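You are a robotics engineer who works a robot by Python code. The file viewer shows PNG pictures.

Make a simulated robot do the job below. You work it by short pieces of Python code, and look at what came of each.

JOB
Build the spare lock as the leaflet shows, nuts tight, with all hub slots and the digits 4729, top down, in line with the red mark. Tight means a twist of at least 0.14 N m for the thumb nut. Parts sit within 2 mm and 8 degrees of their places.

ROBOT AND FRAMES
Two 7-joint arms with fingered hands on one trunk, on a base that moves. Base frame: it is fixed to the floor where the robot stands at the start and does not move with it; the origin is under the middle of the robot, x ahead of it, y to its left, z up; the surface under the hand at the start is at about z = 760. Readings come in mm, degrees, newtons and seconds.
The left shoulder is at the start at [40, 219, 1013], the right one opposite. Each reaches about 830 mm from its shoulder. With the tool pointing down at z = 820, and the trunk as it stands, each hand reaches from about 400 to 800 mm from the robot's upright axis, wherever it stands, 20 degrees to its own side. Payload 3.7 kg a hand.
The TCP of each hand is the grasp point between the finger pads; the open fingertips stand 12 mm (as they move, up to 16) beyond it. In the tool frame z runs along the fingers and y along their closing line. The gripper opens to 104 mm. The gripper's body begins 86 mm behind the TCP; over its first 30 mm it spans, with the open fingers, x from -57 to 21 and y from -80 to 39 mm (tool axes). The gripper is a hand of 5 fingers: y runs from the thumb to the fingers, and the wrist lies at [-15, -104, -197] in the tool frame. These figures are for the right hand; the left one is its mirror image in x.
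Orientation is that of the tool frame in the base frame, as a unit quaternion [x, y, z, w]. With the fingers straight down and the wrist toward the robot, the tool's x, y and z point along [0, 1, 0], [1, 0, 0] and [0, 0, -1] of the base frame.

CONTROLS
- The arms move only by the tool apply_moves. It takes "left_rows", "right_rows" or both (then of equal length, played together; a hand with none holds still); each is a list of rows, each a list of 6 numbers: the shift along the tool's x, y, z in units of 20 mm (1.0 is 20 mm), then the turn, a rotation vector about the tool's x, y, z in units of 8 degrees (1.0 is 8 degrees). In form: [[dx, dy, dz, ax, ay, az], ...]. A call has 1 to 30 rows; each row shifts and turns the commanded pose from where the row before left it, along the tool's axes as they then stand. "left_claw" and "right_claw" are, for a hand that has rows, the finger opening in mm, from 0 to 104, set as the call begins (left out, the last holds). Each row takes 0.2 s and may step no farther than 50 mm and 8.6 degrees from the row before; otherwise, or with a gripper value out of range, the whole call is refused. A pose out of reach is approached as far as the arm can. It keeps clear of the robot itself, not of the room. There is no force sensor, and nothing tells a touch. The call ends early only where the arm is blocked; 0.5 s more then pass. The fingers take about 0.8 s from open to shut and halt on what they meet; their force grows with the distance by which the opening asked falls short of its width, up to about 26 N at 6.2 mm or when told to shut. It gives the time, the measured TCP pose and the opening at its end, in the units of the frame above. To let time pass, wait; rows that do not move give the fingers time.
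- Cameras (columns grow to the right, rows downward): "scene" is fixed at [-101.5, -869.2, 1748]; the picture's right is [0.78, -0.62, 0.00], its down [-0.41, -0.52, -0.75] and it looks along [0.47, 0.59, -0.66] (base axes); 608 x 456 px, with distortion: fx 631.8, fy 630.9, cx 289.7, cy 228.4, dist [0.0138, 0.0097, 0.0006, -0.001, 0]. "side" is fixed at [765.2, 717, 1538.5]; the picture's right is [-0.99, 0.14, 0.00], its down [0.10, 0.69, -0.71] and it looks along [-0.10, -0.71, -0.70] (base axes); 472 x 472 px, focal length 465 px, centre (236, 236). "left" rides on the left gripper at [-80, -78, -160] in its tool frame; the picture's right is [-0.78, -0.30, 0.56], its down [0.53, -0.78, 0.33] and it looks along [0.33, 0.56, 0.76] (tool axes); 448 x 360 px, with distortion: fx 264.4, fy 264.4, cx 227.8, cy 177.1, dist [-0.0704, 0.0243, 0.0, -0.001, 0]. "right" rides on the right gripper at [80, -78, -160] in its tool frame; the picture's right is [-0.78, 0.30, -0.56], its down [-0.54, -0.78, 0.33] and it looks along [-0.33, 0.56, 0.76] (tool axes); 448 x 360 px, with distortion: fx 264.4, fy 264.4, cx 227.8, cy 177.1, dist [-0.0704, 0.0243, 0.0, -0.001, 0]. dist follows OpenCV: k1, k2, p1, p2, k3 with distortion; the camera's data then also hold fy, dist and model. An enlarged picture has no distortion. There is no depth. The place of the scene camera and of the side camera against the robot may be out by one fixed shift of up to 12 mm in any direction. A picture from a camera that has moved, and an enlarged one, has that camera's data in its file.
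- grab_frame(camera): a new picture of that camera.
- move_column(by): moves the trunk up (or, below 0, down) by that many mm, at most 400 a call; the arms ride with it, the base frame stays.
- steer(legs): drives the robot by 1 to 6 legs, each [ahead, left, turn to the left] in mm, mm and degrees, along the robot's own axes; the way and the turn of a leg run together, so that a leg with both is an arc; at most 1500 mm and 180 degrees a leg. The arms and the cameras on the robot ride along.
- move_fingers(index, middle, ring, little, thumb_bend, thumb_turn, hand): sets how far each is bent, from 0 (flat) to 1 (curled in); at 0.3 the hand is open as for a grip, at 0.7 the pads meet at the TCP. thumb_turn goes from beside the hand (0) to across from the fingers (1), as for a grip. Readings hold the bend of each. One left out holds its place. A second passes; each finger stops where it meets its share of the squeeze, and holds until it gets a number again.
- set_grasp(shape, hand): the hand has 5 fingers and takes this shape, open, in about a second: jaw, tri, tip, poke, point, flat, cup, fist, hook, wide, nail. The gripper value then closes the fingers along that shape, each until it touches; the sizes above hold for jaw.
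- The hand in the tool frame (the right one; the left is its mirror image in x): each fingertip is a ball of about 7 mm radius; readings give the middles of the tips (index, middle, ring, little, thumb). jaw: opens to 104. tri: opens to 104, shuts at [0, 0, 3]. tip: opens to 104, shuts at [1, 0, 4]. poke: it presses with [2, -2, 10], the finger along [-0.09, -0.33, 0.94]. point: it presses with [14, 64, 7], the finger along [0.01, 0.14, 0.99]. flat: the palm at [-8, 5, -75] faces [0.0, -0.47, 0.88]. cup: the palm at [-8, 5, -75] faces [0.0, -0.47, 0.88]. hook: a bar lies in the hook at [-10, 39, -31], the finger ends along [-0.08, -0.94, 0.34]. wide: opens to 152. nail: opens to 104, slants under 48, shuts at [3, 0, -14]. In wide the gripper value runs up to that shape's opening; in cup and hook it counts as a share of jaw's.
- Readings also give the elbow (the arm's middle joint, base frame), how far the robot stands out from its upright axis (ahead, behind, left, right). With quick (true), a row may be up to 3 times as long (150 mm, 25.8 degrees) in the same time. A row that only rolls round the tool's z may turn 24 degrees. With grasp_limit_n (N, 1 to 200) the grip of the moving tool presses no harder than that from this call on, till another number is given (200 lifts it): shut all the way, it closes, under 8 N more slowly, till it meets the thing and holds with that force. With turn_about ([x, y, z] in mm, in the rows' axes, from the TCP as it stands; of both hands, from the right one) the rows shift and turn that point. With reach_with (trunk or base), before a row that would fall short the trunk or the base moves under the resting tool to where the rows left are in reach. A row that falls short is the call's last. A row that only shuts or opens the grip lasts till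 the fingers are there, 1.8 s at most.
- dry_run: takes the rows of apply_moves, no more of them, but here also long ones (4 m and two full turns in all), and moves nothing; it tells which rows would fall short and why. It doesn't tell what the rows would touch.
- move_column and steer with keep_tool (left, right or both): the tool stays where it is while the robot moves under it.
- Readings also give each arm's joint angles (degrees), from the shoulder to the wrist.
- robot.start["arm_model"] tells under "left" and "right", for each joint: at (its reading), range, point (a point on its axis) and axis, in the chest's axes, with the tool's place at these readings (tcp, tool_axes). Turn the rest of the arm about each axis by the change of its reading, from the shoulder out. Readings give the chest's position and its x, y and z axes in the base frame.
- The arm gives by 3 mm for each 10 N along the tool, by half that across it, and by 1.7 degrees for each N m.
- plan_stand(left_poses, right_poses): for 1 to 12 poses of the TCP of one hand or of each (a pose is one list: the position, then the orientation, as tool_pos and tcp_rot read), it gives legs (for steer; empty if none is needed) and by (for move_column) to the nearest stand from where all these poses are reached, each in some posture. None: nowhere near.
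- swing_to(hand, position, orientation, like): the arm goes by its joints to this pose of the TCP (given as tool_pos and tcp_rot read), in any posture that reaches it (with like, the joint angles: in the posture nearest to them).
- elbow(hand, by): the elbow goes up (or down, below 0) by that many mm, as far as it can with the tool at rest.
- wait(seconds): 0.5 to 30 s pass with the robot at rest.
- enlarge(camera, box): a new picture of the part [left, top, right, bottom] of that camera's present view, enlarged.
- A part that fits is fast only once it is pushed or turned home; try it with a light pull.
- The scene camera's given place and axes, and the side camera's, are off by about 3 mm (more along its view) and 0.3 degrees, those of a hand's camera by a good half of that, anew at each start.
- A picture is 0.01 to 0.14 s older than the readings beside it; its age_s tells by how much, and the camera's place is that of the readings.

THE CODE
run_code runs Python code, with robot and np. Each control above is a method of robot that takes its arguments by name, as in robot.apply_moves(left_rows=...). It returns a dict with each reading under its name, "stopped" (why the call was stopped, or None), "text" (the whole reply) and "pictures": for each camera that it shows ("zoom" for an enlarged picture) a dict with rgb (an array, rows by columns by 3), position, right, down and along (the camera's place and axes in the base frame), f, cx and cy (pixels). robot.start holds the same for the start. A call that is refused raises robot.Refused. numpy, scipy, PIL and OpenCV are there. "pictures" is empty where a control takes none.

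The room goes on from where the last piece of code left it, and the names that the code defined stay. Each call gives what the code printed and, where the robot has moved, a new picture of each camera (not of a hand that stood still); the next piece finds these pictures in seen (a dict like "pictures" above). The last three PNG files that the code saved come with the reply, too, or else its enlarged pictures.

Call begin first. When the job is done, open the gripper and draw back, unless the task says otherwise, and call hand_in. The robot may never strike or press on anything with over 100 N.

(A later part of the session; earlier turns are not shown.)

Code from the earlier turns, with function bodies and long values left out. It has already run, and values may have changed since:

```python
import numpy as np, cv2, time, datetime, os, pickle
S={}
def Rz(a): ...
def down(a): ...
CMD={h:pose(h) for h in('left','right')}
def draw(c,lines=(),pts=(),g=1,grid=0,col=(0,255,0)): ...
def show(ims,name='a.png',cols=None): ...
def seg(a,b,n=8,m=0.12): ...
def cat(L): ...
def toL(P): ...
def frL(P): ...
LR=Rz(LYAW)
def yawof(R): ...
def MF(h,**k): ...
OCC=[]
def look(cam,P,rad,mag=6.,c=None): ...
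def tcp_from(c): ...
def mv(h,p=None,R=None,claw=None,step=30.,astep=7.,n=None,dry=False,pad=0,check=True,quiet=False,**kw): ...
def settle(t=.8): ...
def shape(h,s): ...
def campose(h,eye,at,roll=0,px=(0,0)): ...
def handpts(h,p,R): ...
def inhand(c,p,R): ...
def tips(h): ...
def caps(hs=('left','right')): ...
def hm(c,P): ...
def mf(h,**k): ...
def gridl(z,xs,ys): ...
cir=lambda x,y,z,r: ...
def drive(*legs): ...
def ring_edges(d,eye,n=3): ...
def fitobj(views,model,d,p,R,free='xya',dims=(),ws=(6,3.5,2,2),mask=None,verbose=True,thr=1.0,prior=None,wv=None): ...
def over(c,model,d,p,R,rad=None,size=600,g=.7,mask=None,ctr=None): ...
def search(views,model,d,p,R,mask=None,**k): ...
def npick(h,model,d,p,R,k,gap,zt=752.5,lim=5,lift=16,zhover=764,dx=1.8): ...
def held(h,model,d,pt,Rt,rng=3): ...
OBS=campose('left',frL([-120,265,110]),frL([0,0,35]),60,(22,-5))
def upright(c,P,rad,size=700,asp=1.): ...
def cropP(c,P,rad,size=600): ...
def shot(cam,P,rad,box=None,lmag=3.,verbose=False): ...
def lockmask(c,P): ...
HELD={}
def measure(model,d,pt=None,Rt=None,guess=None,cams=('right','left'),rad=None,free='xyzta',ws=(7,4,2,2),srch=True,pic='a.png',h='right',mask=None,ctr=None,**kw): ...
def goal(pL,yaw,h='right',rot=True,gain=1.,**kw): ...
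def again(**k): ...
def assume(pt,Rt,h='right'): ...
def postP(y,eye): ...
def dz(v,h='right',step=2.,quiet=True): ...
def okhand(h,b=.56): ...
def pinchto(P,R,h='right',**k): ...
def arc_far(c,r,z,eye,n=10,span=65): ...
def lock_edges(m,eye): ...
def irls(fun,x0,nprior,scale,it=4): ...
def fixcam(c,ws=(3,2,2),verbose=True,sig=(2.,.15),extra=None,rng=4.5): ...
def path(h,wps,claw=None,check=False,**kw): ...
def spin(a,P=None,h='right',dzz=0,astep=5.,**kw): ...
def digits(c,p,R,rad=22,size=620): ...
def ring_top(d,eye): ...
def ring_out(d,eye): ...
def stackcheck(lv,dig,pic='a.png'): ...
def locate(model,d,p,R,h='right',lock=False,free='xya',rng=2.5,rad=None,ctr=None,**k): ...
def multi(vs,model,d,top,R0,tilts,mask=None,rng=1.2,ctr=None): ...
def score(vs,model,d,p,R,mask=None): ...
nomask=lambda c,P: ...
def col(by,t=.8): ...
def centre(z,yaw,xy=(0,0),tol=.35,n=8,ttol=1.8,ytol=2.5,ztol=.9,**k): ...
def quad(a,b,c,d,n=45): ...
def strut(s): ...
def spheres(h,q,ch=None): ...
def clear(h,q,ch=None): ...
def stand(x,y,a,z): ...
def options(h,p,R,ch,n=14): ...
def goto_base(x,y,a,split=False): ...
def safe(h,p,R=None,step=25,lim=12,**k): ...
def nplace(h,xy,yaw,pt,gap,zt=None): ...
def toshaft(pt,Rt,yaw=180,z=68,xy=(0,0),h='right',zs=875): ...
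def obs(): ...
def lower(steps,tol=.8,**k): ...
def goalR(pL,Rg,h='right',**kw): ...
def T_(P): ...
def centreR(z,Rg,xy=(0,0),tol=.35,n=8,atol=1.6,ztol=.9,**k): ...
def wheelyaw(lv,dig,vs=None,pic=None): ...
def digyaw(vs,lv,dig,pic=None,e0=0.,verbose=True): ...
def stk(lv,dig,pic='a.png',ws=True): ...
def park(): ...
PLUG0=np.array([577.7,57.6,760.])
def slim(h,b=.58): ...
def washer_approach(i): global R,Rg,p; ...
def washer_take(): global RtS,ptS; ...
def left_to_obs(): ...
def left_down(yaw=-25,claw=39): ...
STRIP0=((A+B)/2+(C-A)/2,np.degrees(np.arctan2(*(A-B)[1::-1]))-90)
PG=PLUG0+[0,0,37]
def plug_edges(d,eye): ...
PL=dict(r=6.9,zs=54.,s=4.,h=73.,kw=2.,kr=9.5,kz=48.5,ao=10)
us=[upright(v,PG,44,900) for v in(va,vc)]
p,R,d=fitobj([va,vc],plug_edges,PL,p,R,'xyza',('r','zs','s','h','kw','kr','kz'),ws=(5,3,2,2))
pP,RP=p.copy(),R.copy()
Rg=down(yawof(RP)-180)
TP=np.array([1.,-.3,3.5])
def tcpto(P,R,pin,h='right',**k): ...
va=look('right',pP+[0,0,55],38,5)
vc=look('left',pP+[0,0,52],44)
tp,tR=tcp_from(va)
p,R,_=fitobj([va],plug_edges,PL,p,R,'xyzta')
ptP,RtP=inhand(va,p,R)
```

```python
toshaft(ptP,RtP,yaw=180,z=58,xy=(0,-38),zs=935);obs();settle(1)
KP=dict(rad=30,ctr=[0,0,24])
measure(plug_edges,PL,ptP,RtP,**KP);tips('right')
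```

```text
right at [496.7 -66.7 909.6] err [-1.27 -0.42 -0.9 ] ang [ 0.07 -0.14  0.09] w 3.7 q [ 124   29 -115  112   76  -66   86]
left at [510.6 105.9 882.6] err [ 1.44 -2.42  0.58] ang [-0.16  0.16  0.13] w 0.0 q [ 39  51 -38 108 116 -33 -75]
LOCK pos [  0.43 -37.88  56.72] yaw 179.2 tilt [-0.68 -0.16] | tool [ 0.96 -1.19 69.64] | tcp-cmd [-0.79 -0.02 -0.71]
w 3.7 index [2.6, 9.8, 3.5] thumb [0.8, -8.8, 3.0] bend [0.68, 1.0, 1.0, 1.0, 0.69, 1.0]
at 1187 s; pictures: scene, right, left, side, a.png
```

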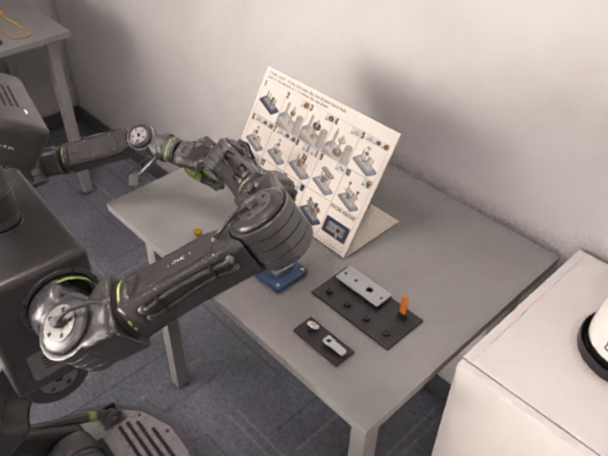

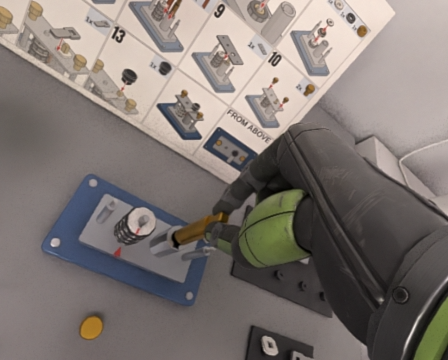

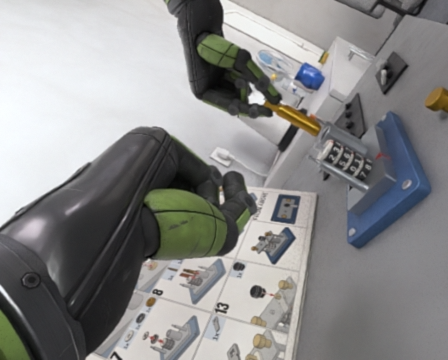

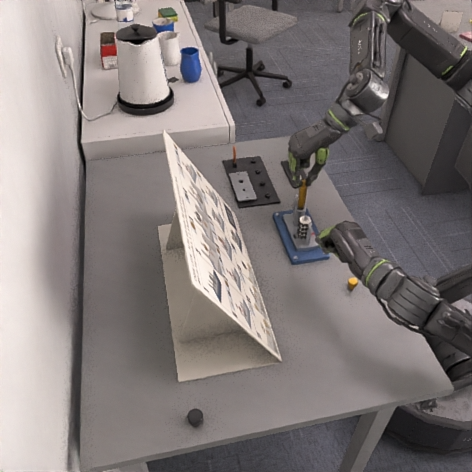

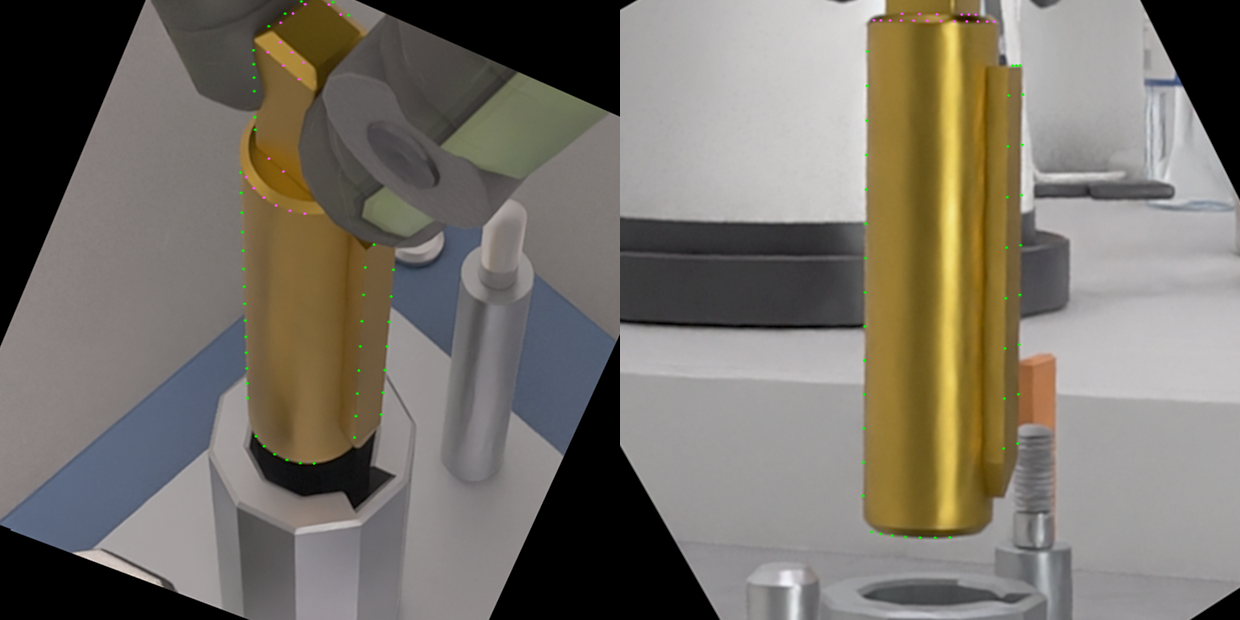

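```python
ok=centre(52.5,180,xy=(0,-38),tol=.5,ttol=.7,pic=None,**KP);print(ok)
if ok:print(lower([4,6,10],tol=1.5,**KP))
```

```text
LOCK pos [  0.   -37.5   53.35] yaw 179.5 tilt [ 0.21 -0.08] | tool [ 1.06 -1.25 69.5 ] | tcp-cmd [-0.62  0.28  0.01]
True
col -4 chest [2.2, 2.2, 1016.5]
LOCK pos [ -0.27 -37.7   49.76] yaw 182.0 tilt [ 0.75 -0.36] | tool [ 0.81 -1.7  69.27] | tcp-cmd [-0.46  0.36  0.19]
col -6 chest [1.3, 2.2, 1013.5]
LOCK pos [  0.06 -38.2   43.21] yaw 181.1 tilt [0.32 0.72] | tool [-0.07 -1.27 69.47] | tcp-cmd [-0.54  0.77 -0.17]
col -10 chest [2.2, 1.8, 1002.7]
LOCK pos [  0.   -38.4   33.69] yaw 181.2 tilt [0.12 0.83] | tool [-0.24 -1.04 69.55] | tcp-cmd [-0.88  0.71  0.39]
True
at 1194 s; pictures: scene, right, left, side, a.png
```

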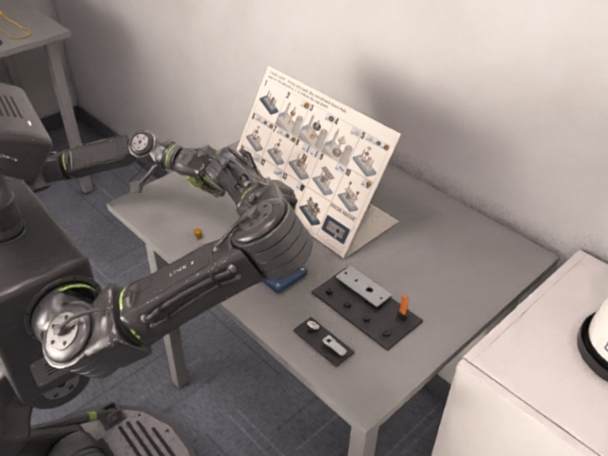

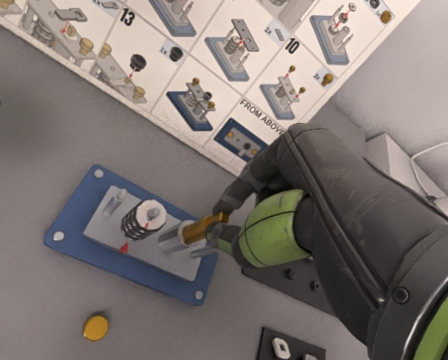

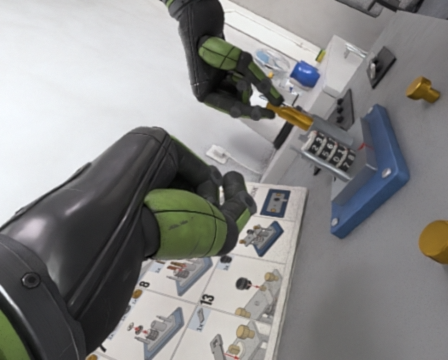

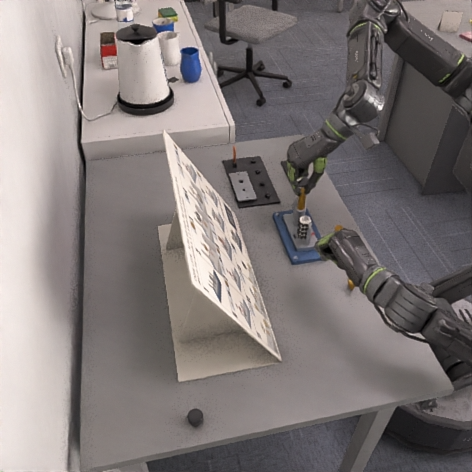

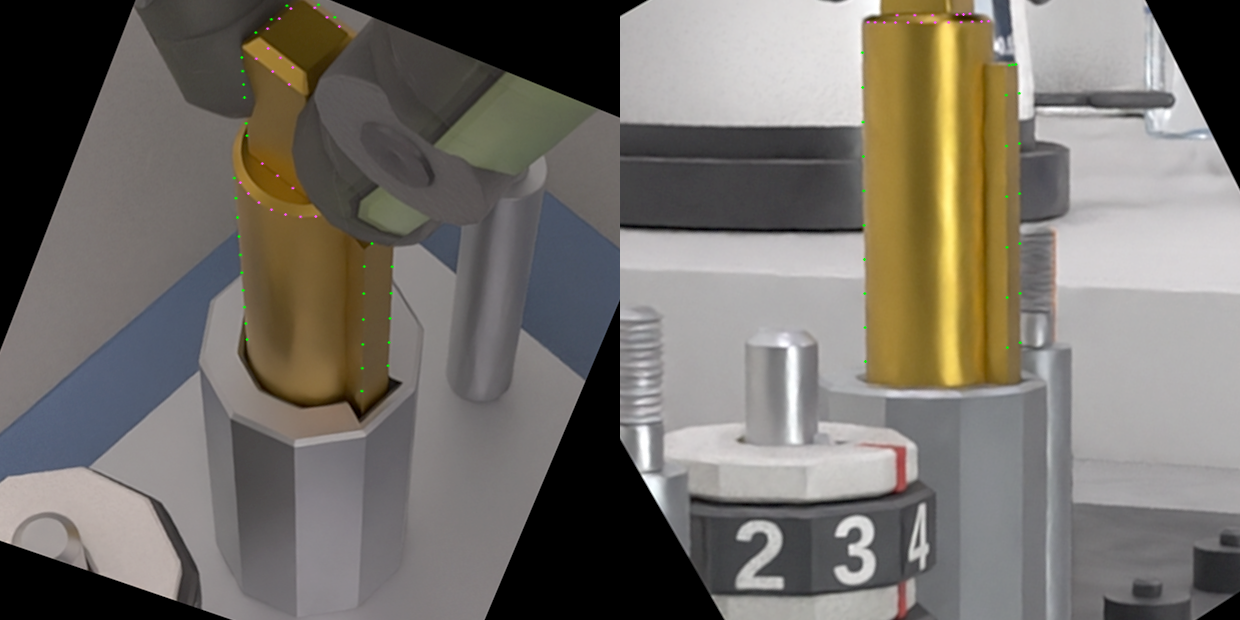

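```python
col(1021-S['chest position'][2]) if 0 else None
mv('left',OBS[0]+[0,0,5],quiet=True)
KP=dict(rad=22,ctr=[0,0,54])
mv('right',CMD['right'][0]+LR@[0,-.7,-15],step=3,quiet=True);settle(.6);again(srch=False,pic=None,**KP)
if abs(HELD['pt'][2]-69.5)<1:
    mv('right',CMD['right'][0]+[0,0,-(toL(HELD['p'])[2]-1.5)],step=2.5,quiet=True);settle(.6);again(srch=False,**KP)
```

```text
LOCK pos [  0.46 -38.95  18.51] yaw 175.9 tilt [0.44 0.28] | tool [ 0.42 -1.28 69.91] | tcp-cmd [-0.22  0.22  0.57]
LOCK pos [  0.25 -35.71   1.73] yaw 180.7 tilt [ 0.3  -2.28] | tool [ 3.34 -1.48 70.1 ] | tcp-cmd [-0.41  0.53  0.99]
at 1199 s; pictures: scene, right, left, side, a.png
```

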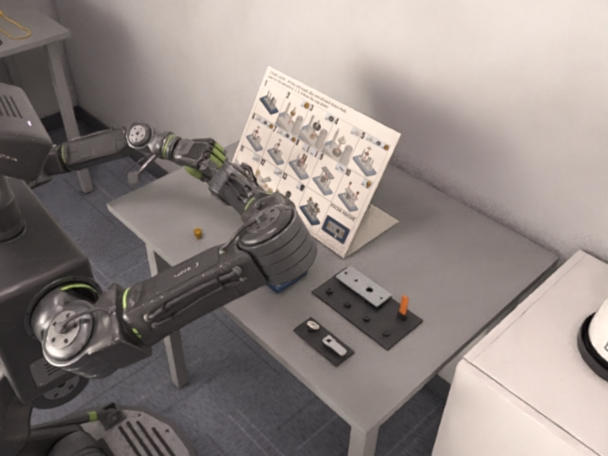

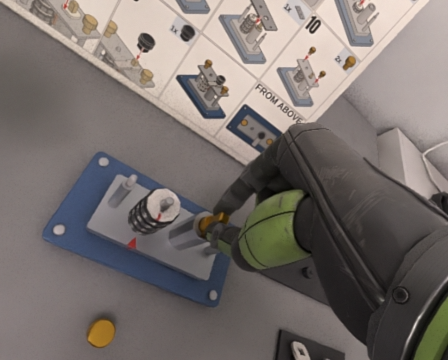

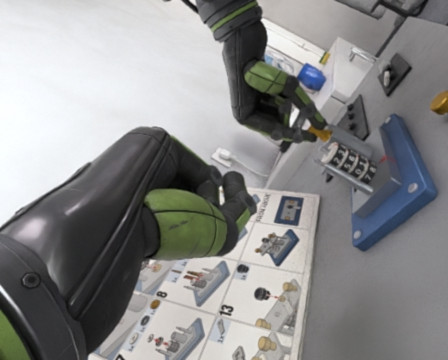

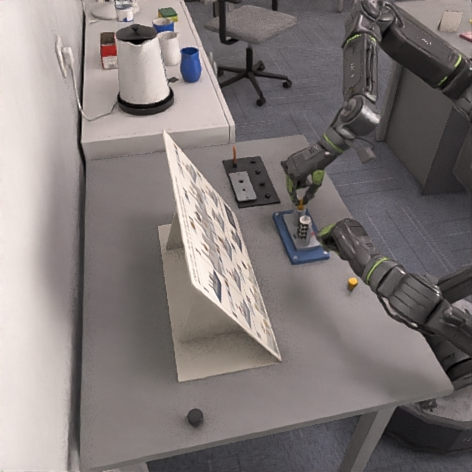

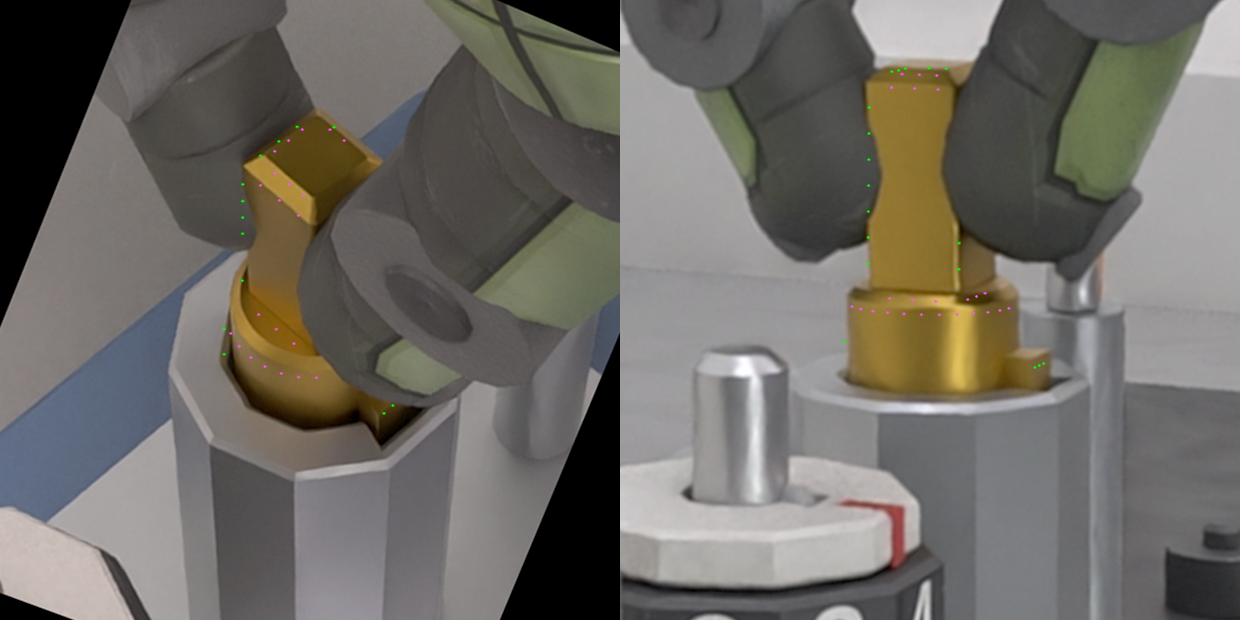

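```python
dz(-1.5);mv('right',claw=24,grasp_limit_n=200,quiet=True);settle(1);dz(30,step=6);col(1021-S['chest position'][2]);obs();settle()
p,R=measure(plug_edges,PL,guess=(frL([0,-38,0]),LR@Rz(180)),free='xyza',srch=False,ws=(9,6,4,2,2),rad=18,ctr=[0,0,60])
```

```text
col 21.0 chest [1.5, 2.5, 1020.6]
left at [509.  107.8 881.2] err [-0.16 -0.52 -0.82] ang [-0.15  0.06  0.17] w 0.0 q [ 40  52 -38 108 117 -33 -75]
LOCK pos [ -0.28 -38.29  -1.55] yaw 180.1 tilt [0. 0.] | tool [  0.62  -2.38 122.51] | tcp-cmd [-0.68  0.4   0.64]
at 1207 s; pictures: scene, right, left, side, a.png
```

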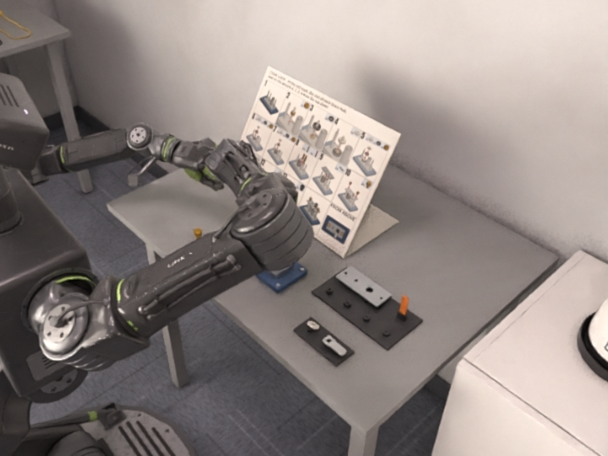

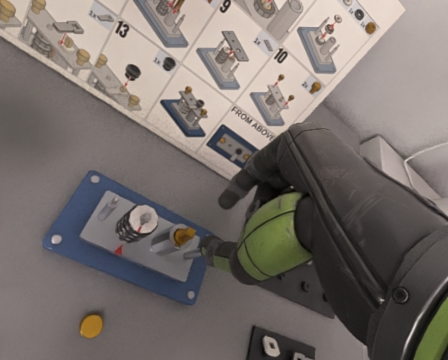

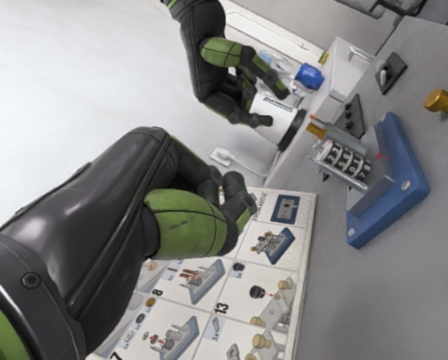

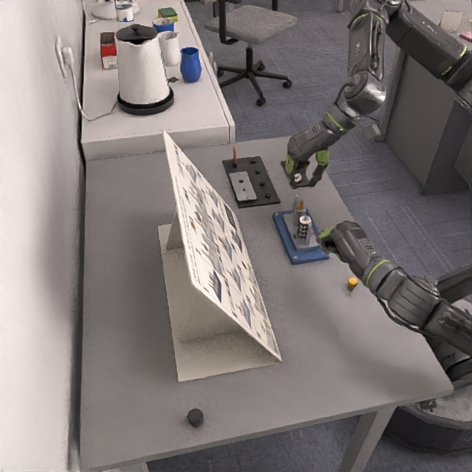

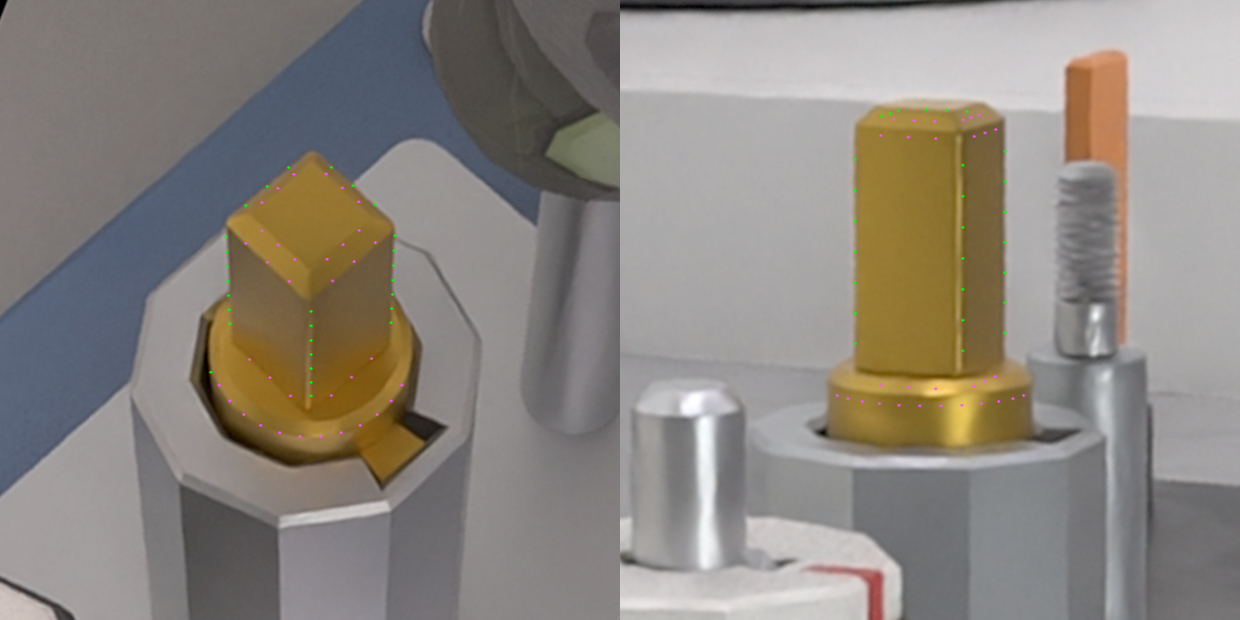

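```python
OCC[:]=[(0,0,13.8,0,44.4),(0,0,12.3,44,48.6),(0,-38,6.9,50,54),(0,-38,4.6,54,72)]
park()
mv('right',[480,-250,910],down(70),quiet=True)
drive([70,0,0])
mv('right',claw=32,grasp_limit_n=200,quiet=True)
Rg=down(94);mv('right',[611,-346,880],Rg);mv('right',[611,-346,850],step=10);settle();tips('right')
def strip_edges(d,eye):
    t,w,h,c=d['t'],d['w'],d['h'],.15;L=[];V=[]
    def add(sg,v=1.):L.append(sg);V.append(np.broadcast_to(np.array(v,float),len(sg[0])))
    co=np.array([[t-c,w-c],[-t+c,w-c],[-t+c,-w+c],[t-c,-w+c]]);N=np.array([[0,1],[-1,0],[0,-1],[1,0]]);f=N@eye[:2]>np.array([w,t,w,t])
    for i in range(4):
        add(seg([*co[i],d.get('z0',0)+1],[*co[i],h-1],14,.03),1. if f[i]!=f[i-1] else(.8 if f[i] else 0))
        a,b=co[i],co[(i+1)%4];n=5 if i%2 else 2
        add(seg([*a,h-c],[*b,h-c],n,.2),(.8 if f[i] else 1.) if eye[2]>h else 1.*f[i]);add(seg([*a,c],[*b,c],n,.2),1.*f[i]*(d.get('z0',0)==0))
    P,T=cat(L);return P,T,np.concatenate(V)
ST=dict(t=1.93,w=6.87,h=60.,z0=14,ao=8)
p0=STRIP0[0]-[0,0,60];box=[p0+[0,0,12],p0+[0,0,62]]
va=look('right',box,10,6);vb=look('side',box,12)
p,R=search([va],strip_edges,ST,p0,Rz(4),rng=3,yaws=[-4,0,4],zs=(-1.5,0,1.5));p,R,d=fitobj([va],strip_edges,ST,p,R,'xyza',prior=lambda pp,RR:np.array([(pp[2]-p0[2])*.5]))
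show([over(upright(v,p+[0,0,36],34,700),strip_edges,ST,p,R)[:,100:600] for v in(va,vb)])
```

```text
base [68.8, -1.8, 0.5] stands [543.0, 416.0, 587.0, 561.0] chest [70.9, 2.0, 1021.9] L [488.1, 276.4, 963.1] R [549.7, -249.1, 911.8]
right at [ 611.6 -346.4  879.4] err [ 0.6 -0.4 -0.6] ang [-0.12  0.11  0.13] w 32.3 q [ 101   48 -102   49  135  -94  -91]
right at [ 612.1 -344.9  850.2] err [1.1 1.1 0.2] ang [-0.11 -0.    0.01] w 32.3 q [  98   48 -101   50  134  -91  -92]
w 32.3 index [0.3, 22.9, 4.5] thumb [0.4, -23.9, 2.6] bend [0.57, 0.93, 0.95, 0.96, 0.57, 1.0]
p [ 610.1  -349.16  768.94] yaw 4.6 tilt [0. 0.] {} med 0.14 n [56] in 0.85 sd [0.35 0.41 0.86 0.39]
at 1218 s; pictures: scene, right, left, side, a.png
```

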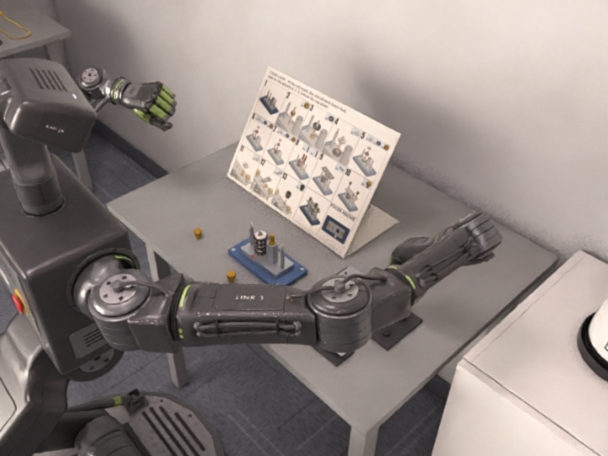

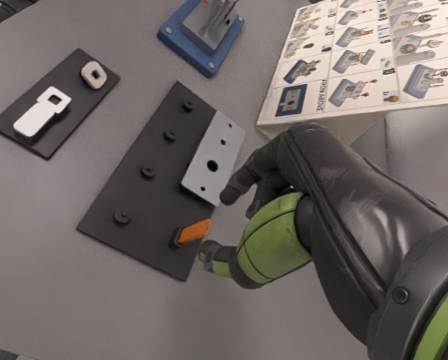

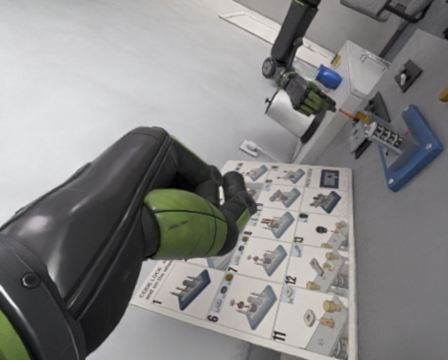

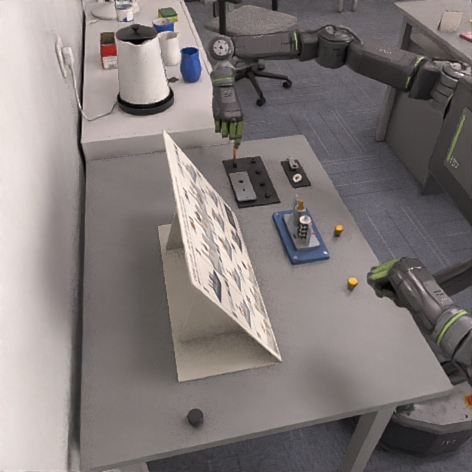

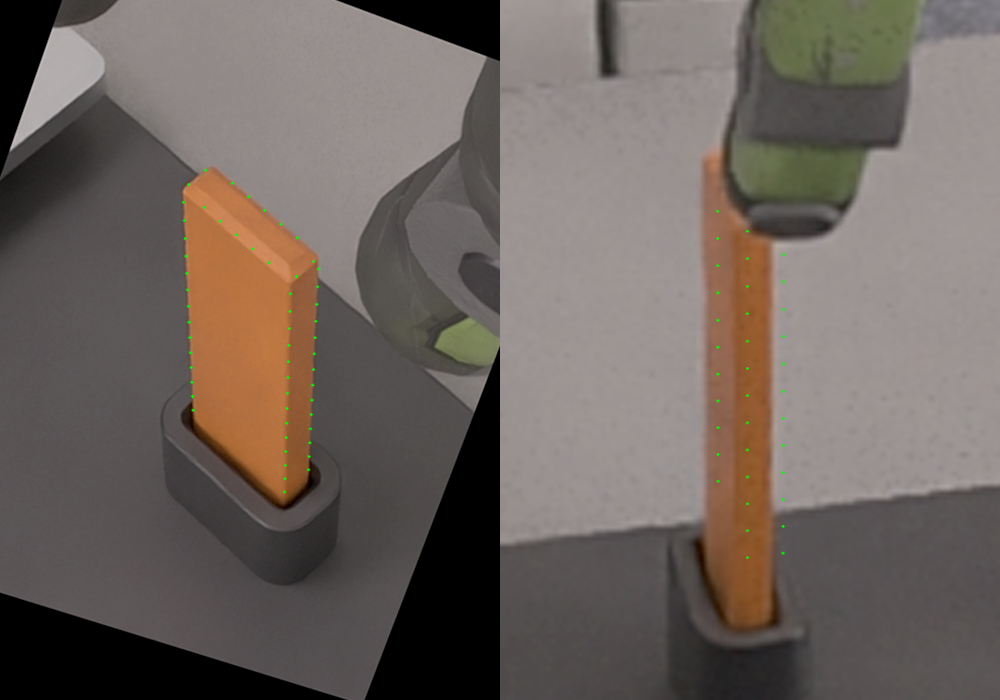

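```python
def strip_edges(d,eye):
    t,w,h,c,k=d['t'],d['w'],d['h'],.1,d.get('k',1.);L=[];V=[]
    def add(sg,v=1.):L.append(sg);V.append(np.broadcast_to(np.array(v,float),len(sg[0])))
    sg=np.array([[1,1],[-1,1],[-1,-1],[1,-1]]);co=sg*[t-c,w-c];ci=sg*[t-k,w-k];N=np.array([[0,1],[-1,0],[0,-1],[1,0]]);f=N@eye[:2]>np.array([w,t,w,t])
    for i in range(4):
        add(seg([*co[i],d.get('z0',0)+1.5],[*co[i],h-1.5],14,.03),1. if f[i]!=f[i-1] else(.8 if f[i] else 0))
        j=(i+1)%4;n=5 if i%2 else 2;ch=N[i]@eye[:2]+(eye[2]-h)>0
        add(seg([*co[i],h-k],[*co[j],h-k],n,.2),.8 if f[i] else 1.*ch);add(seg([*ci[i],h],[*ci[j],h],n,.2),.5 if ch and eye[2]>h else 1.*(eye[2]>h or ch))
        cb=N[i]@eye[:2]-eye[2]>0
        add(seg([*co[i],k],[*co[j],k],n,.2),1.*f[i]*(d.get('z0',0)==0)*(not cb));add(seg([*ci[i],0],[*ci[j],0],n,.2),1.*cb*(d.get('z0',0)==0))
    P,T=cat(L);return P,T,np.concatenate(V)
tpa=tcp_from(va)
mv('right',[611,-346,845],down(64),step=10,quiet=True);settle();va2=look('right',box,10,6)
p,R=search([va,va2],strip_edges,ST,p0,Rz(4),rng=3,yaws=[-2,0,2],zs=(-1.5,0,1.5));p,R,d=fitobj([va,va2],strip_edges,ST,p,R,'xyzta');p,R,d=fitobj([va,va2],strip_edges,ST,p,R,'xyzta',('t','w'),ws=(3,2))
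show([over(upright(v,p+[0,0,36],34,700),strip_edges,d,p,R)[:,100:600] for v in(va,va2,vb)])
```

```text
p [ 612.65 -346.19  765.73] yaw 6.2 tilt [0.06 0.11] {} med 0.48 n [47, 63] in 0.61 sd [0.05 0.04 0.19 0.15 0.18 0.24]
p [ 612.77 -346.06  765.63] yaw 4.1 tilt [0.05 0.06] {'t': 1.99, 'w': 7.08} med 0.19 n [47, 70] in 0.86 sd [0.04 0.03 0.15 0.1  0.15 0.23 0.02 0.02]
at 1220 s; pictures: scene, right, side, a.png
```

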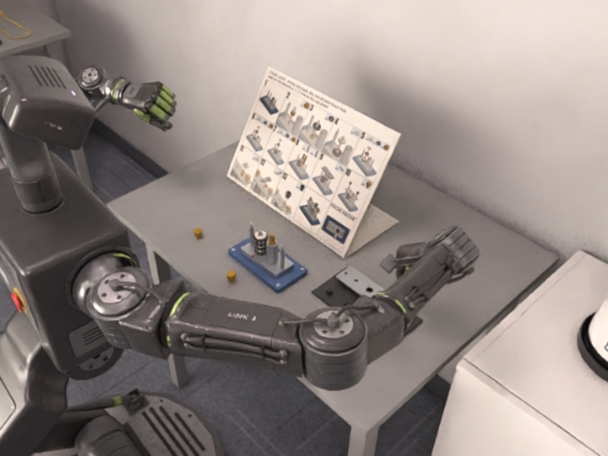

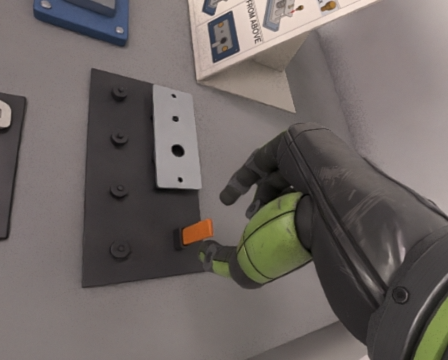

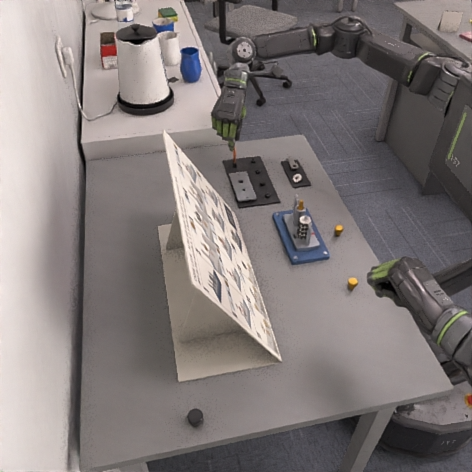

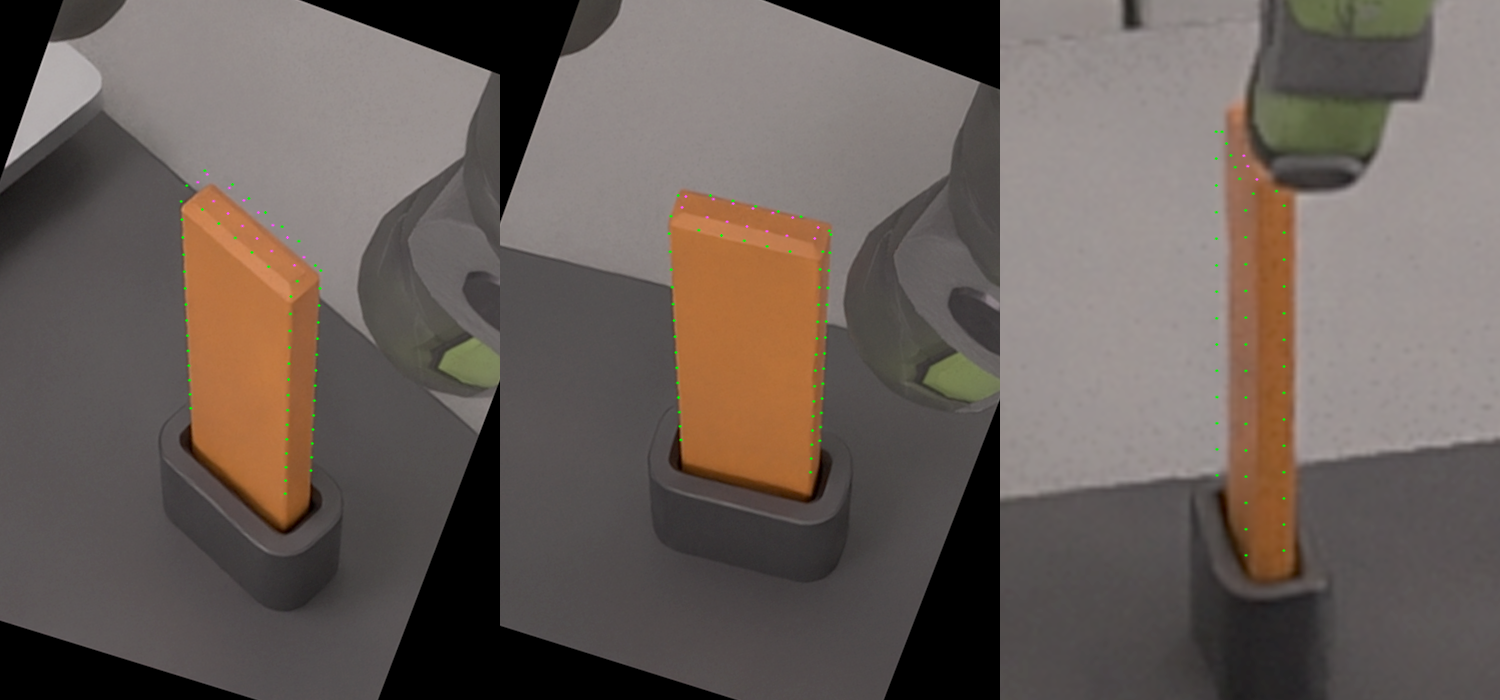

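```python
ST.update(t=2.,w=7.03);pS,RS=p.copy(),Rz(4.2)
Rg=down(94.2);TP=np.array([1.,-.5,3.5])
mv('right',np.array([612.2,-346,836])-Rg@TP,Rg,step=10,quiet=True);mv('right',np.array([612.2,-346,815.5])-Rg@TP,Rg,step=4);mv('right',claw=20,quiet=True);settle();tips('right')
va=look('right',[pS+[0,0,25],pS+[0,0,60]],14,6);vb=look('side',[pS+[0,0,25],pS+[0,0,70]],16)
p,R=search([va],strip_edges,ST,pS,RS,rng=3,yaws=[0]);p,R,d=fitobj([va],strip_edges,ST,p,R,'xyza',prior=lambda pp,RR:np.array([(pp[2]-765.5)*.5]))
tp,tR=tcp_from(va);print('pinch point of strip in tool',tR.T@(p+[0,0,50]-tp))
f=np.array(S['right_fingertips']);u=upright(vb,p+[0,0,48],24,700)
show([over(upright(va,p+[0,0,48],24,700),strip_edges,ST,p,R),draw(u,[],pts=[tp+tR@f[0],tp+tR@f[4],p+R@[0,7,50],p+R@[0,-7,50]],g=.7)])
```

```text
right at [ 614.7 -344.8  818.3] err [ 1.54  0.63 -0.7 ] ang [ 0.    0.   -0.07] w 32.3 q [  94   48 -101   49  134  -88  -95]
w 21.6 index [-0.2, 17.2, 3.8] thumb [-0.2, -19.2, 2.6] bend [0.62, 0.93, 0.95, 0.96, 0.62, 1.0]
p [ 612.76 -347.79  765.09] yaw 4.1 tilt [0. 0.] {} med 0.25 n [56] in 0.89 sd [0.31 0.37 0.68 0.28]
pinch point of strip in tool [ 1.92 -1.73  2.95]
at 1225 s; pictures: scene, right, side, a.png
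```

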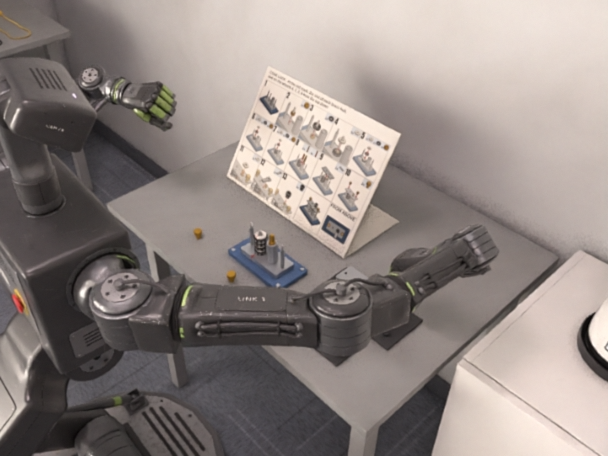

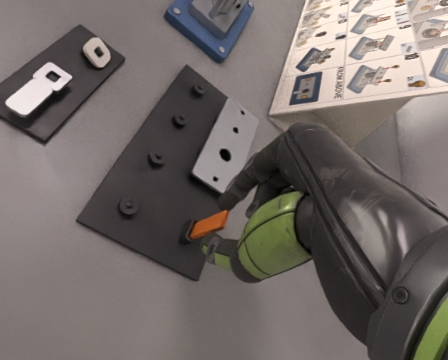

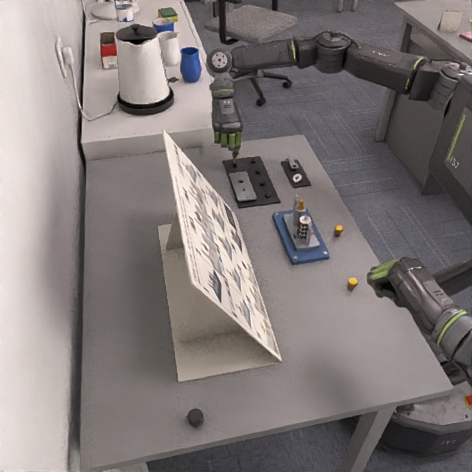

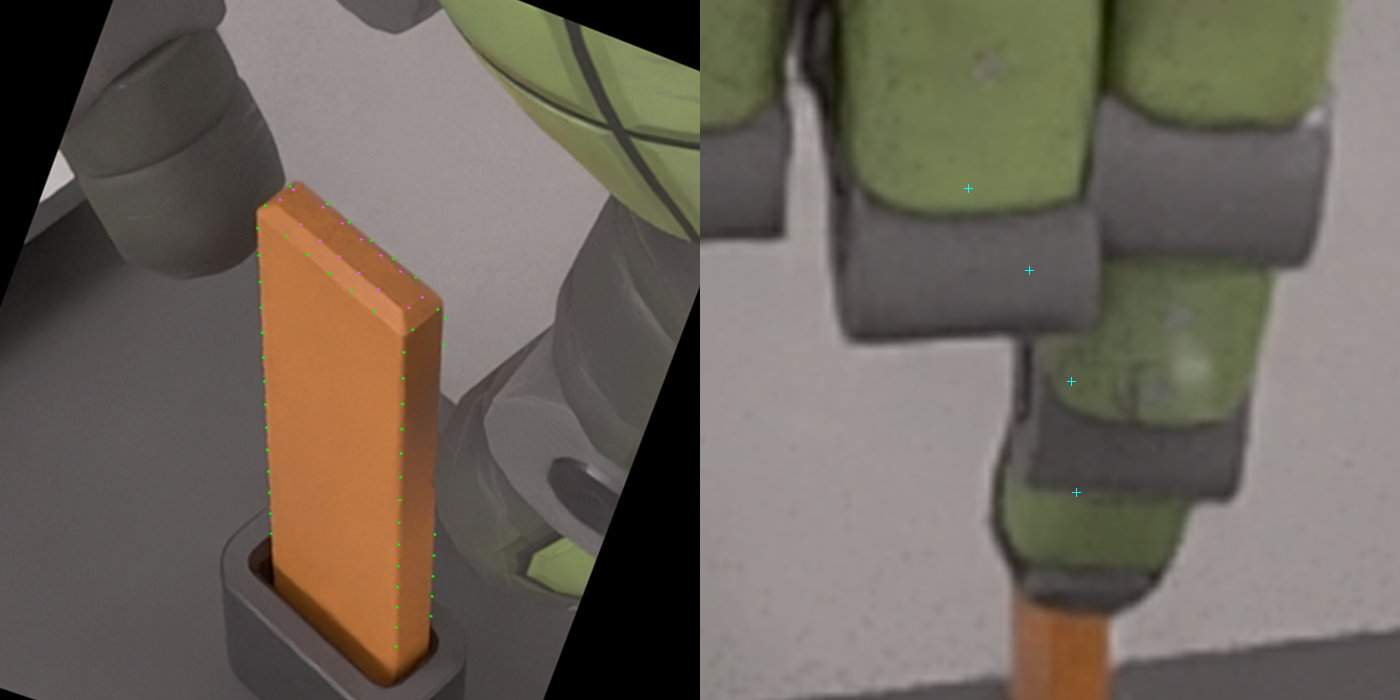

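```python
mv('right',CMD['right'][0]+Rg@[.9,-.7,0],quiet=True);settle(.6)
mv('right',claw=0,grasp_limit_n=8,quiet=True);settle(1.4);tips('right')
va=look('right',[pS+[0,0,15],pS+[0,0,60]],14,6)
p1,R1=search([va],strip_edges,ST,p,R,rng=2,yaws=[-8,-4,0,4,8]);p1,R1,d=fitobj([va],strip_edges,ST,p1,R1,'xyzta',prior=lambda pp,RR:np.array([(pp[2]-765.5)*.5]))
tp,tR=tcp_from(va);print('pinch point of strip in tool',tR.T@(p1+R1@[0,0,50]-tp))
show([over(upright(va,p+[0,0,40],30,700),strip_edges,ST,p1,R1)])
```

```text
w 12.2 index [1.5, 11.8, 4.2] thumb [1.1, -11.7, 1.3] bend [0.66, 1.0, 1.0, 1.0, 0.65, 1.0]
p [ 613.68 -344.69  765.95] yaw 4.5 tilt [-1.71  0.26] {} med 0.14 n [40] in 0.87 sd [0.47 0.59 0.7  0.54 0.41 0.43]
pinch point of strip in tool [0.42 0.99 3.55]
at 1229 s; pictures: scene, right, side, a.png
```

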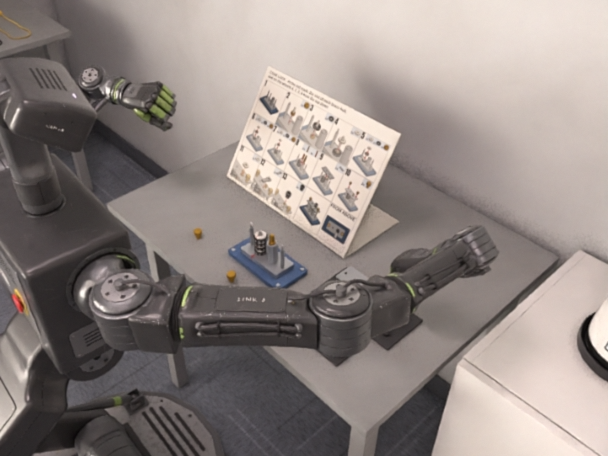

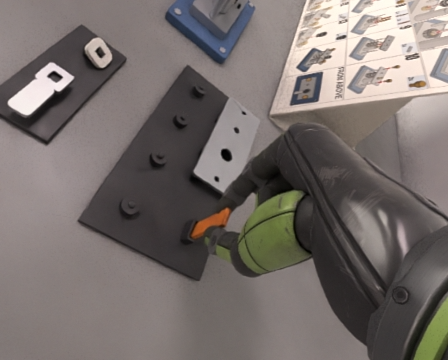

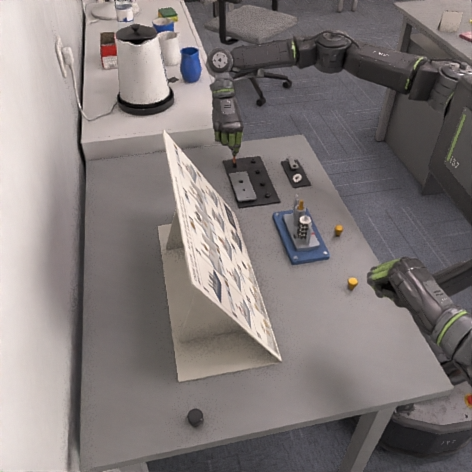

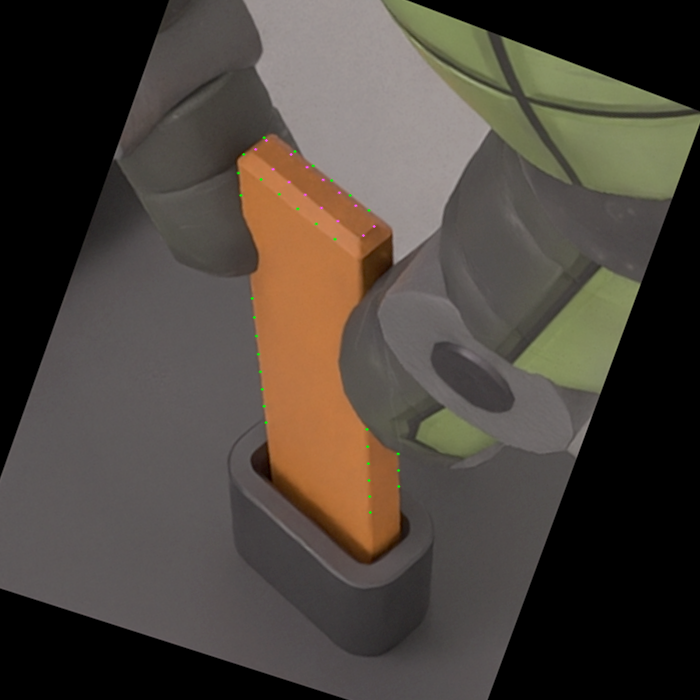

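```python
col(20);settle(.4);tips('right')
ST2=dict(ST);ST2['z0']=0
va=look('right',[pS+[0,0,15],pS+[0,0,80]],12,6);vb=look('side',[pS+[0,0,10],pS+[0,0,70]],16)
p1,R1=search([va],strip_edges,ST,p1+[0,0,20],R1,rng=2,yaws=[-4,0,4]);p1,R1,d=fitobj([va],strip_edges,ST,p1,R1,'xyzta',prior=lambda pp,RR:np.array([(pp[2]-785.8)*.5]));inhand(va,p1,R1)
show([over(upright(v,p1+[0,0,28],36,700),strip_edges,ST2,p1,R1) for v in(va,vb)])
```

```text
col 20 chest [72.7, 2.4, 1043.9]
Traceback (most recent call last):
  File "code189", line 1, in <module>
    col(20);settle(.4);tips('right')
            ~~~~~~^^^^
  File "code33", line 1, in settle
    def settle(t=.8): upd(robot.wait(seconds=t))
                          ~~~~~~~~~~^^^^^^^^^^^
Refused: 0.4 is not a number from 0.5 to 30
at 1231 s; pictures: scene, right, left, side
```

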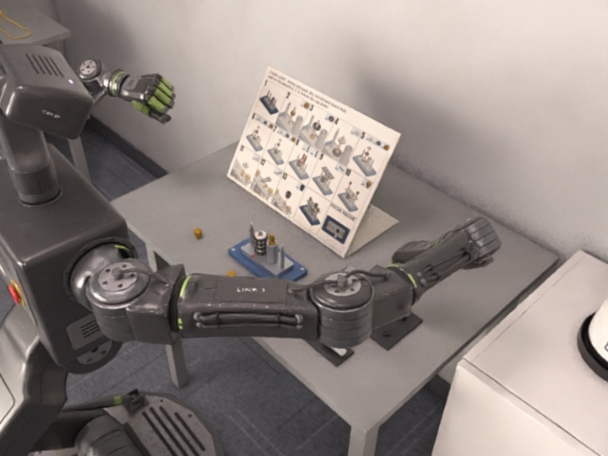

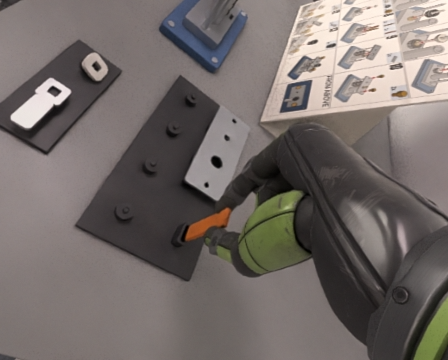

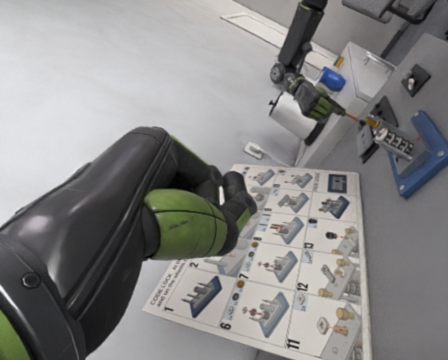

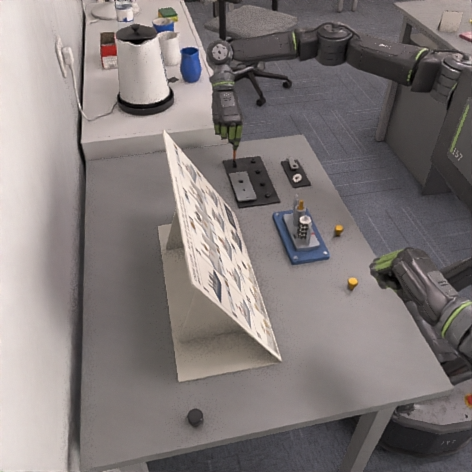

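```python
tips('right')
ST2=dict(ST);ST2['z0']=0
va=look('right',[pS+[0,0,15],pS+[0,0,80]],12,6);vb=look('side',[pS+[0,0,10],pS+[0,0,70]],16)
p1,R1=search([va],strip_edges,ST,p1+[0,0,20],R1,rng=2,yaws=[-4,0,4]);p1,R1,d=fitobj([va],strip_edges,ST,p1,R1,'xyzta',prior=lambda pp,RR:np.array([(pp[2]-785.8)*.5]));inhand(va,p1,R1)
show([over(upright(v,p1+[0,0,28],36,700),strip_edges,ST2,p1,R1) for v in(va,vb)])
```

```text
w 13.6 index [0.3, 12.1, 3.3] thumb [-0.5, -11.4, 1.9] bend [0.67, 1.0, 1.0, 1.0, 0.66, 1.0]
p [ 615.1  -345.45  786.25] yaw 7.6 tilt [-1.91 -0.92] {} med 0.12 n [38] in 0.87 sd [0.41 0.51 0.76 0.84 0.6  0.49]
in tool: origin [-1.01  1.04 52.18] axis tilt [-1.93  0.8 ] yaw vs tool 273.5
at 1231 s; pictures: a.png
```

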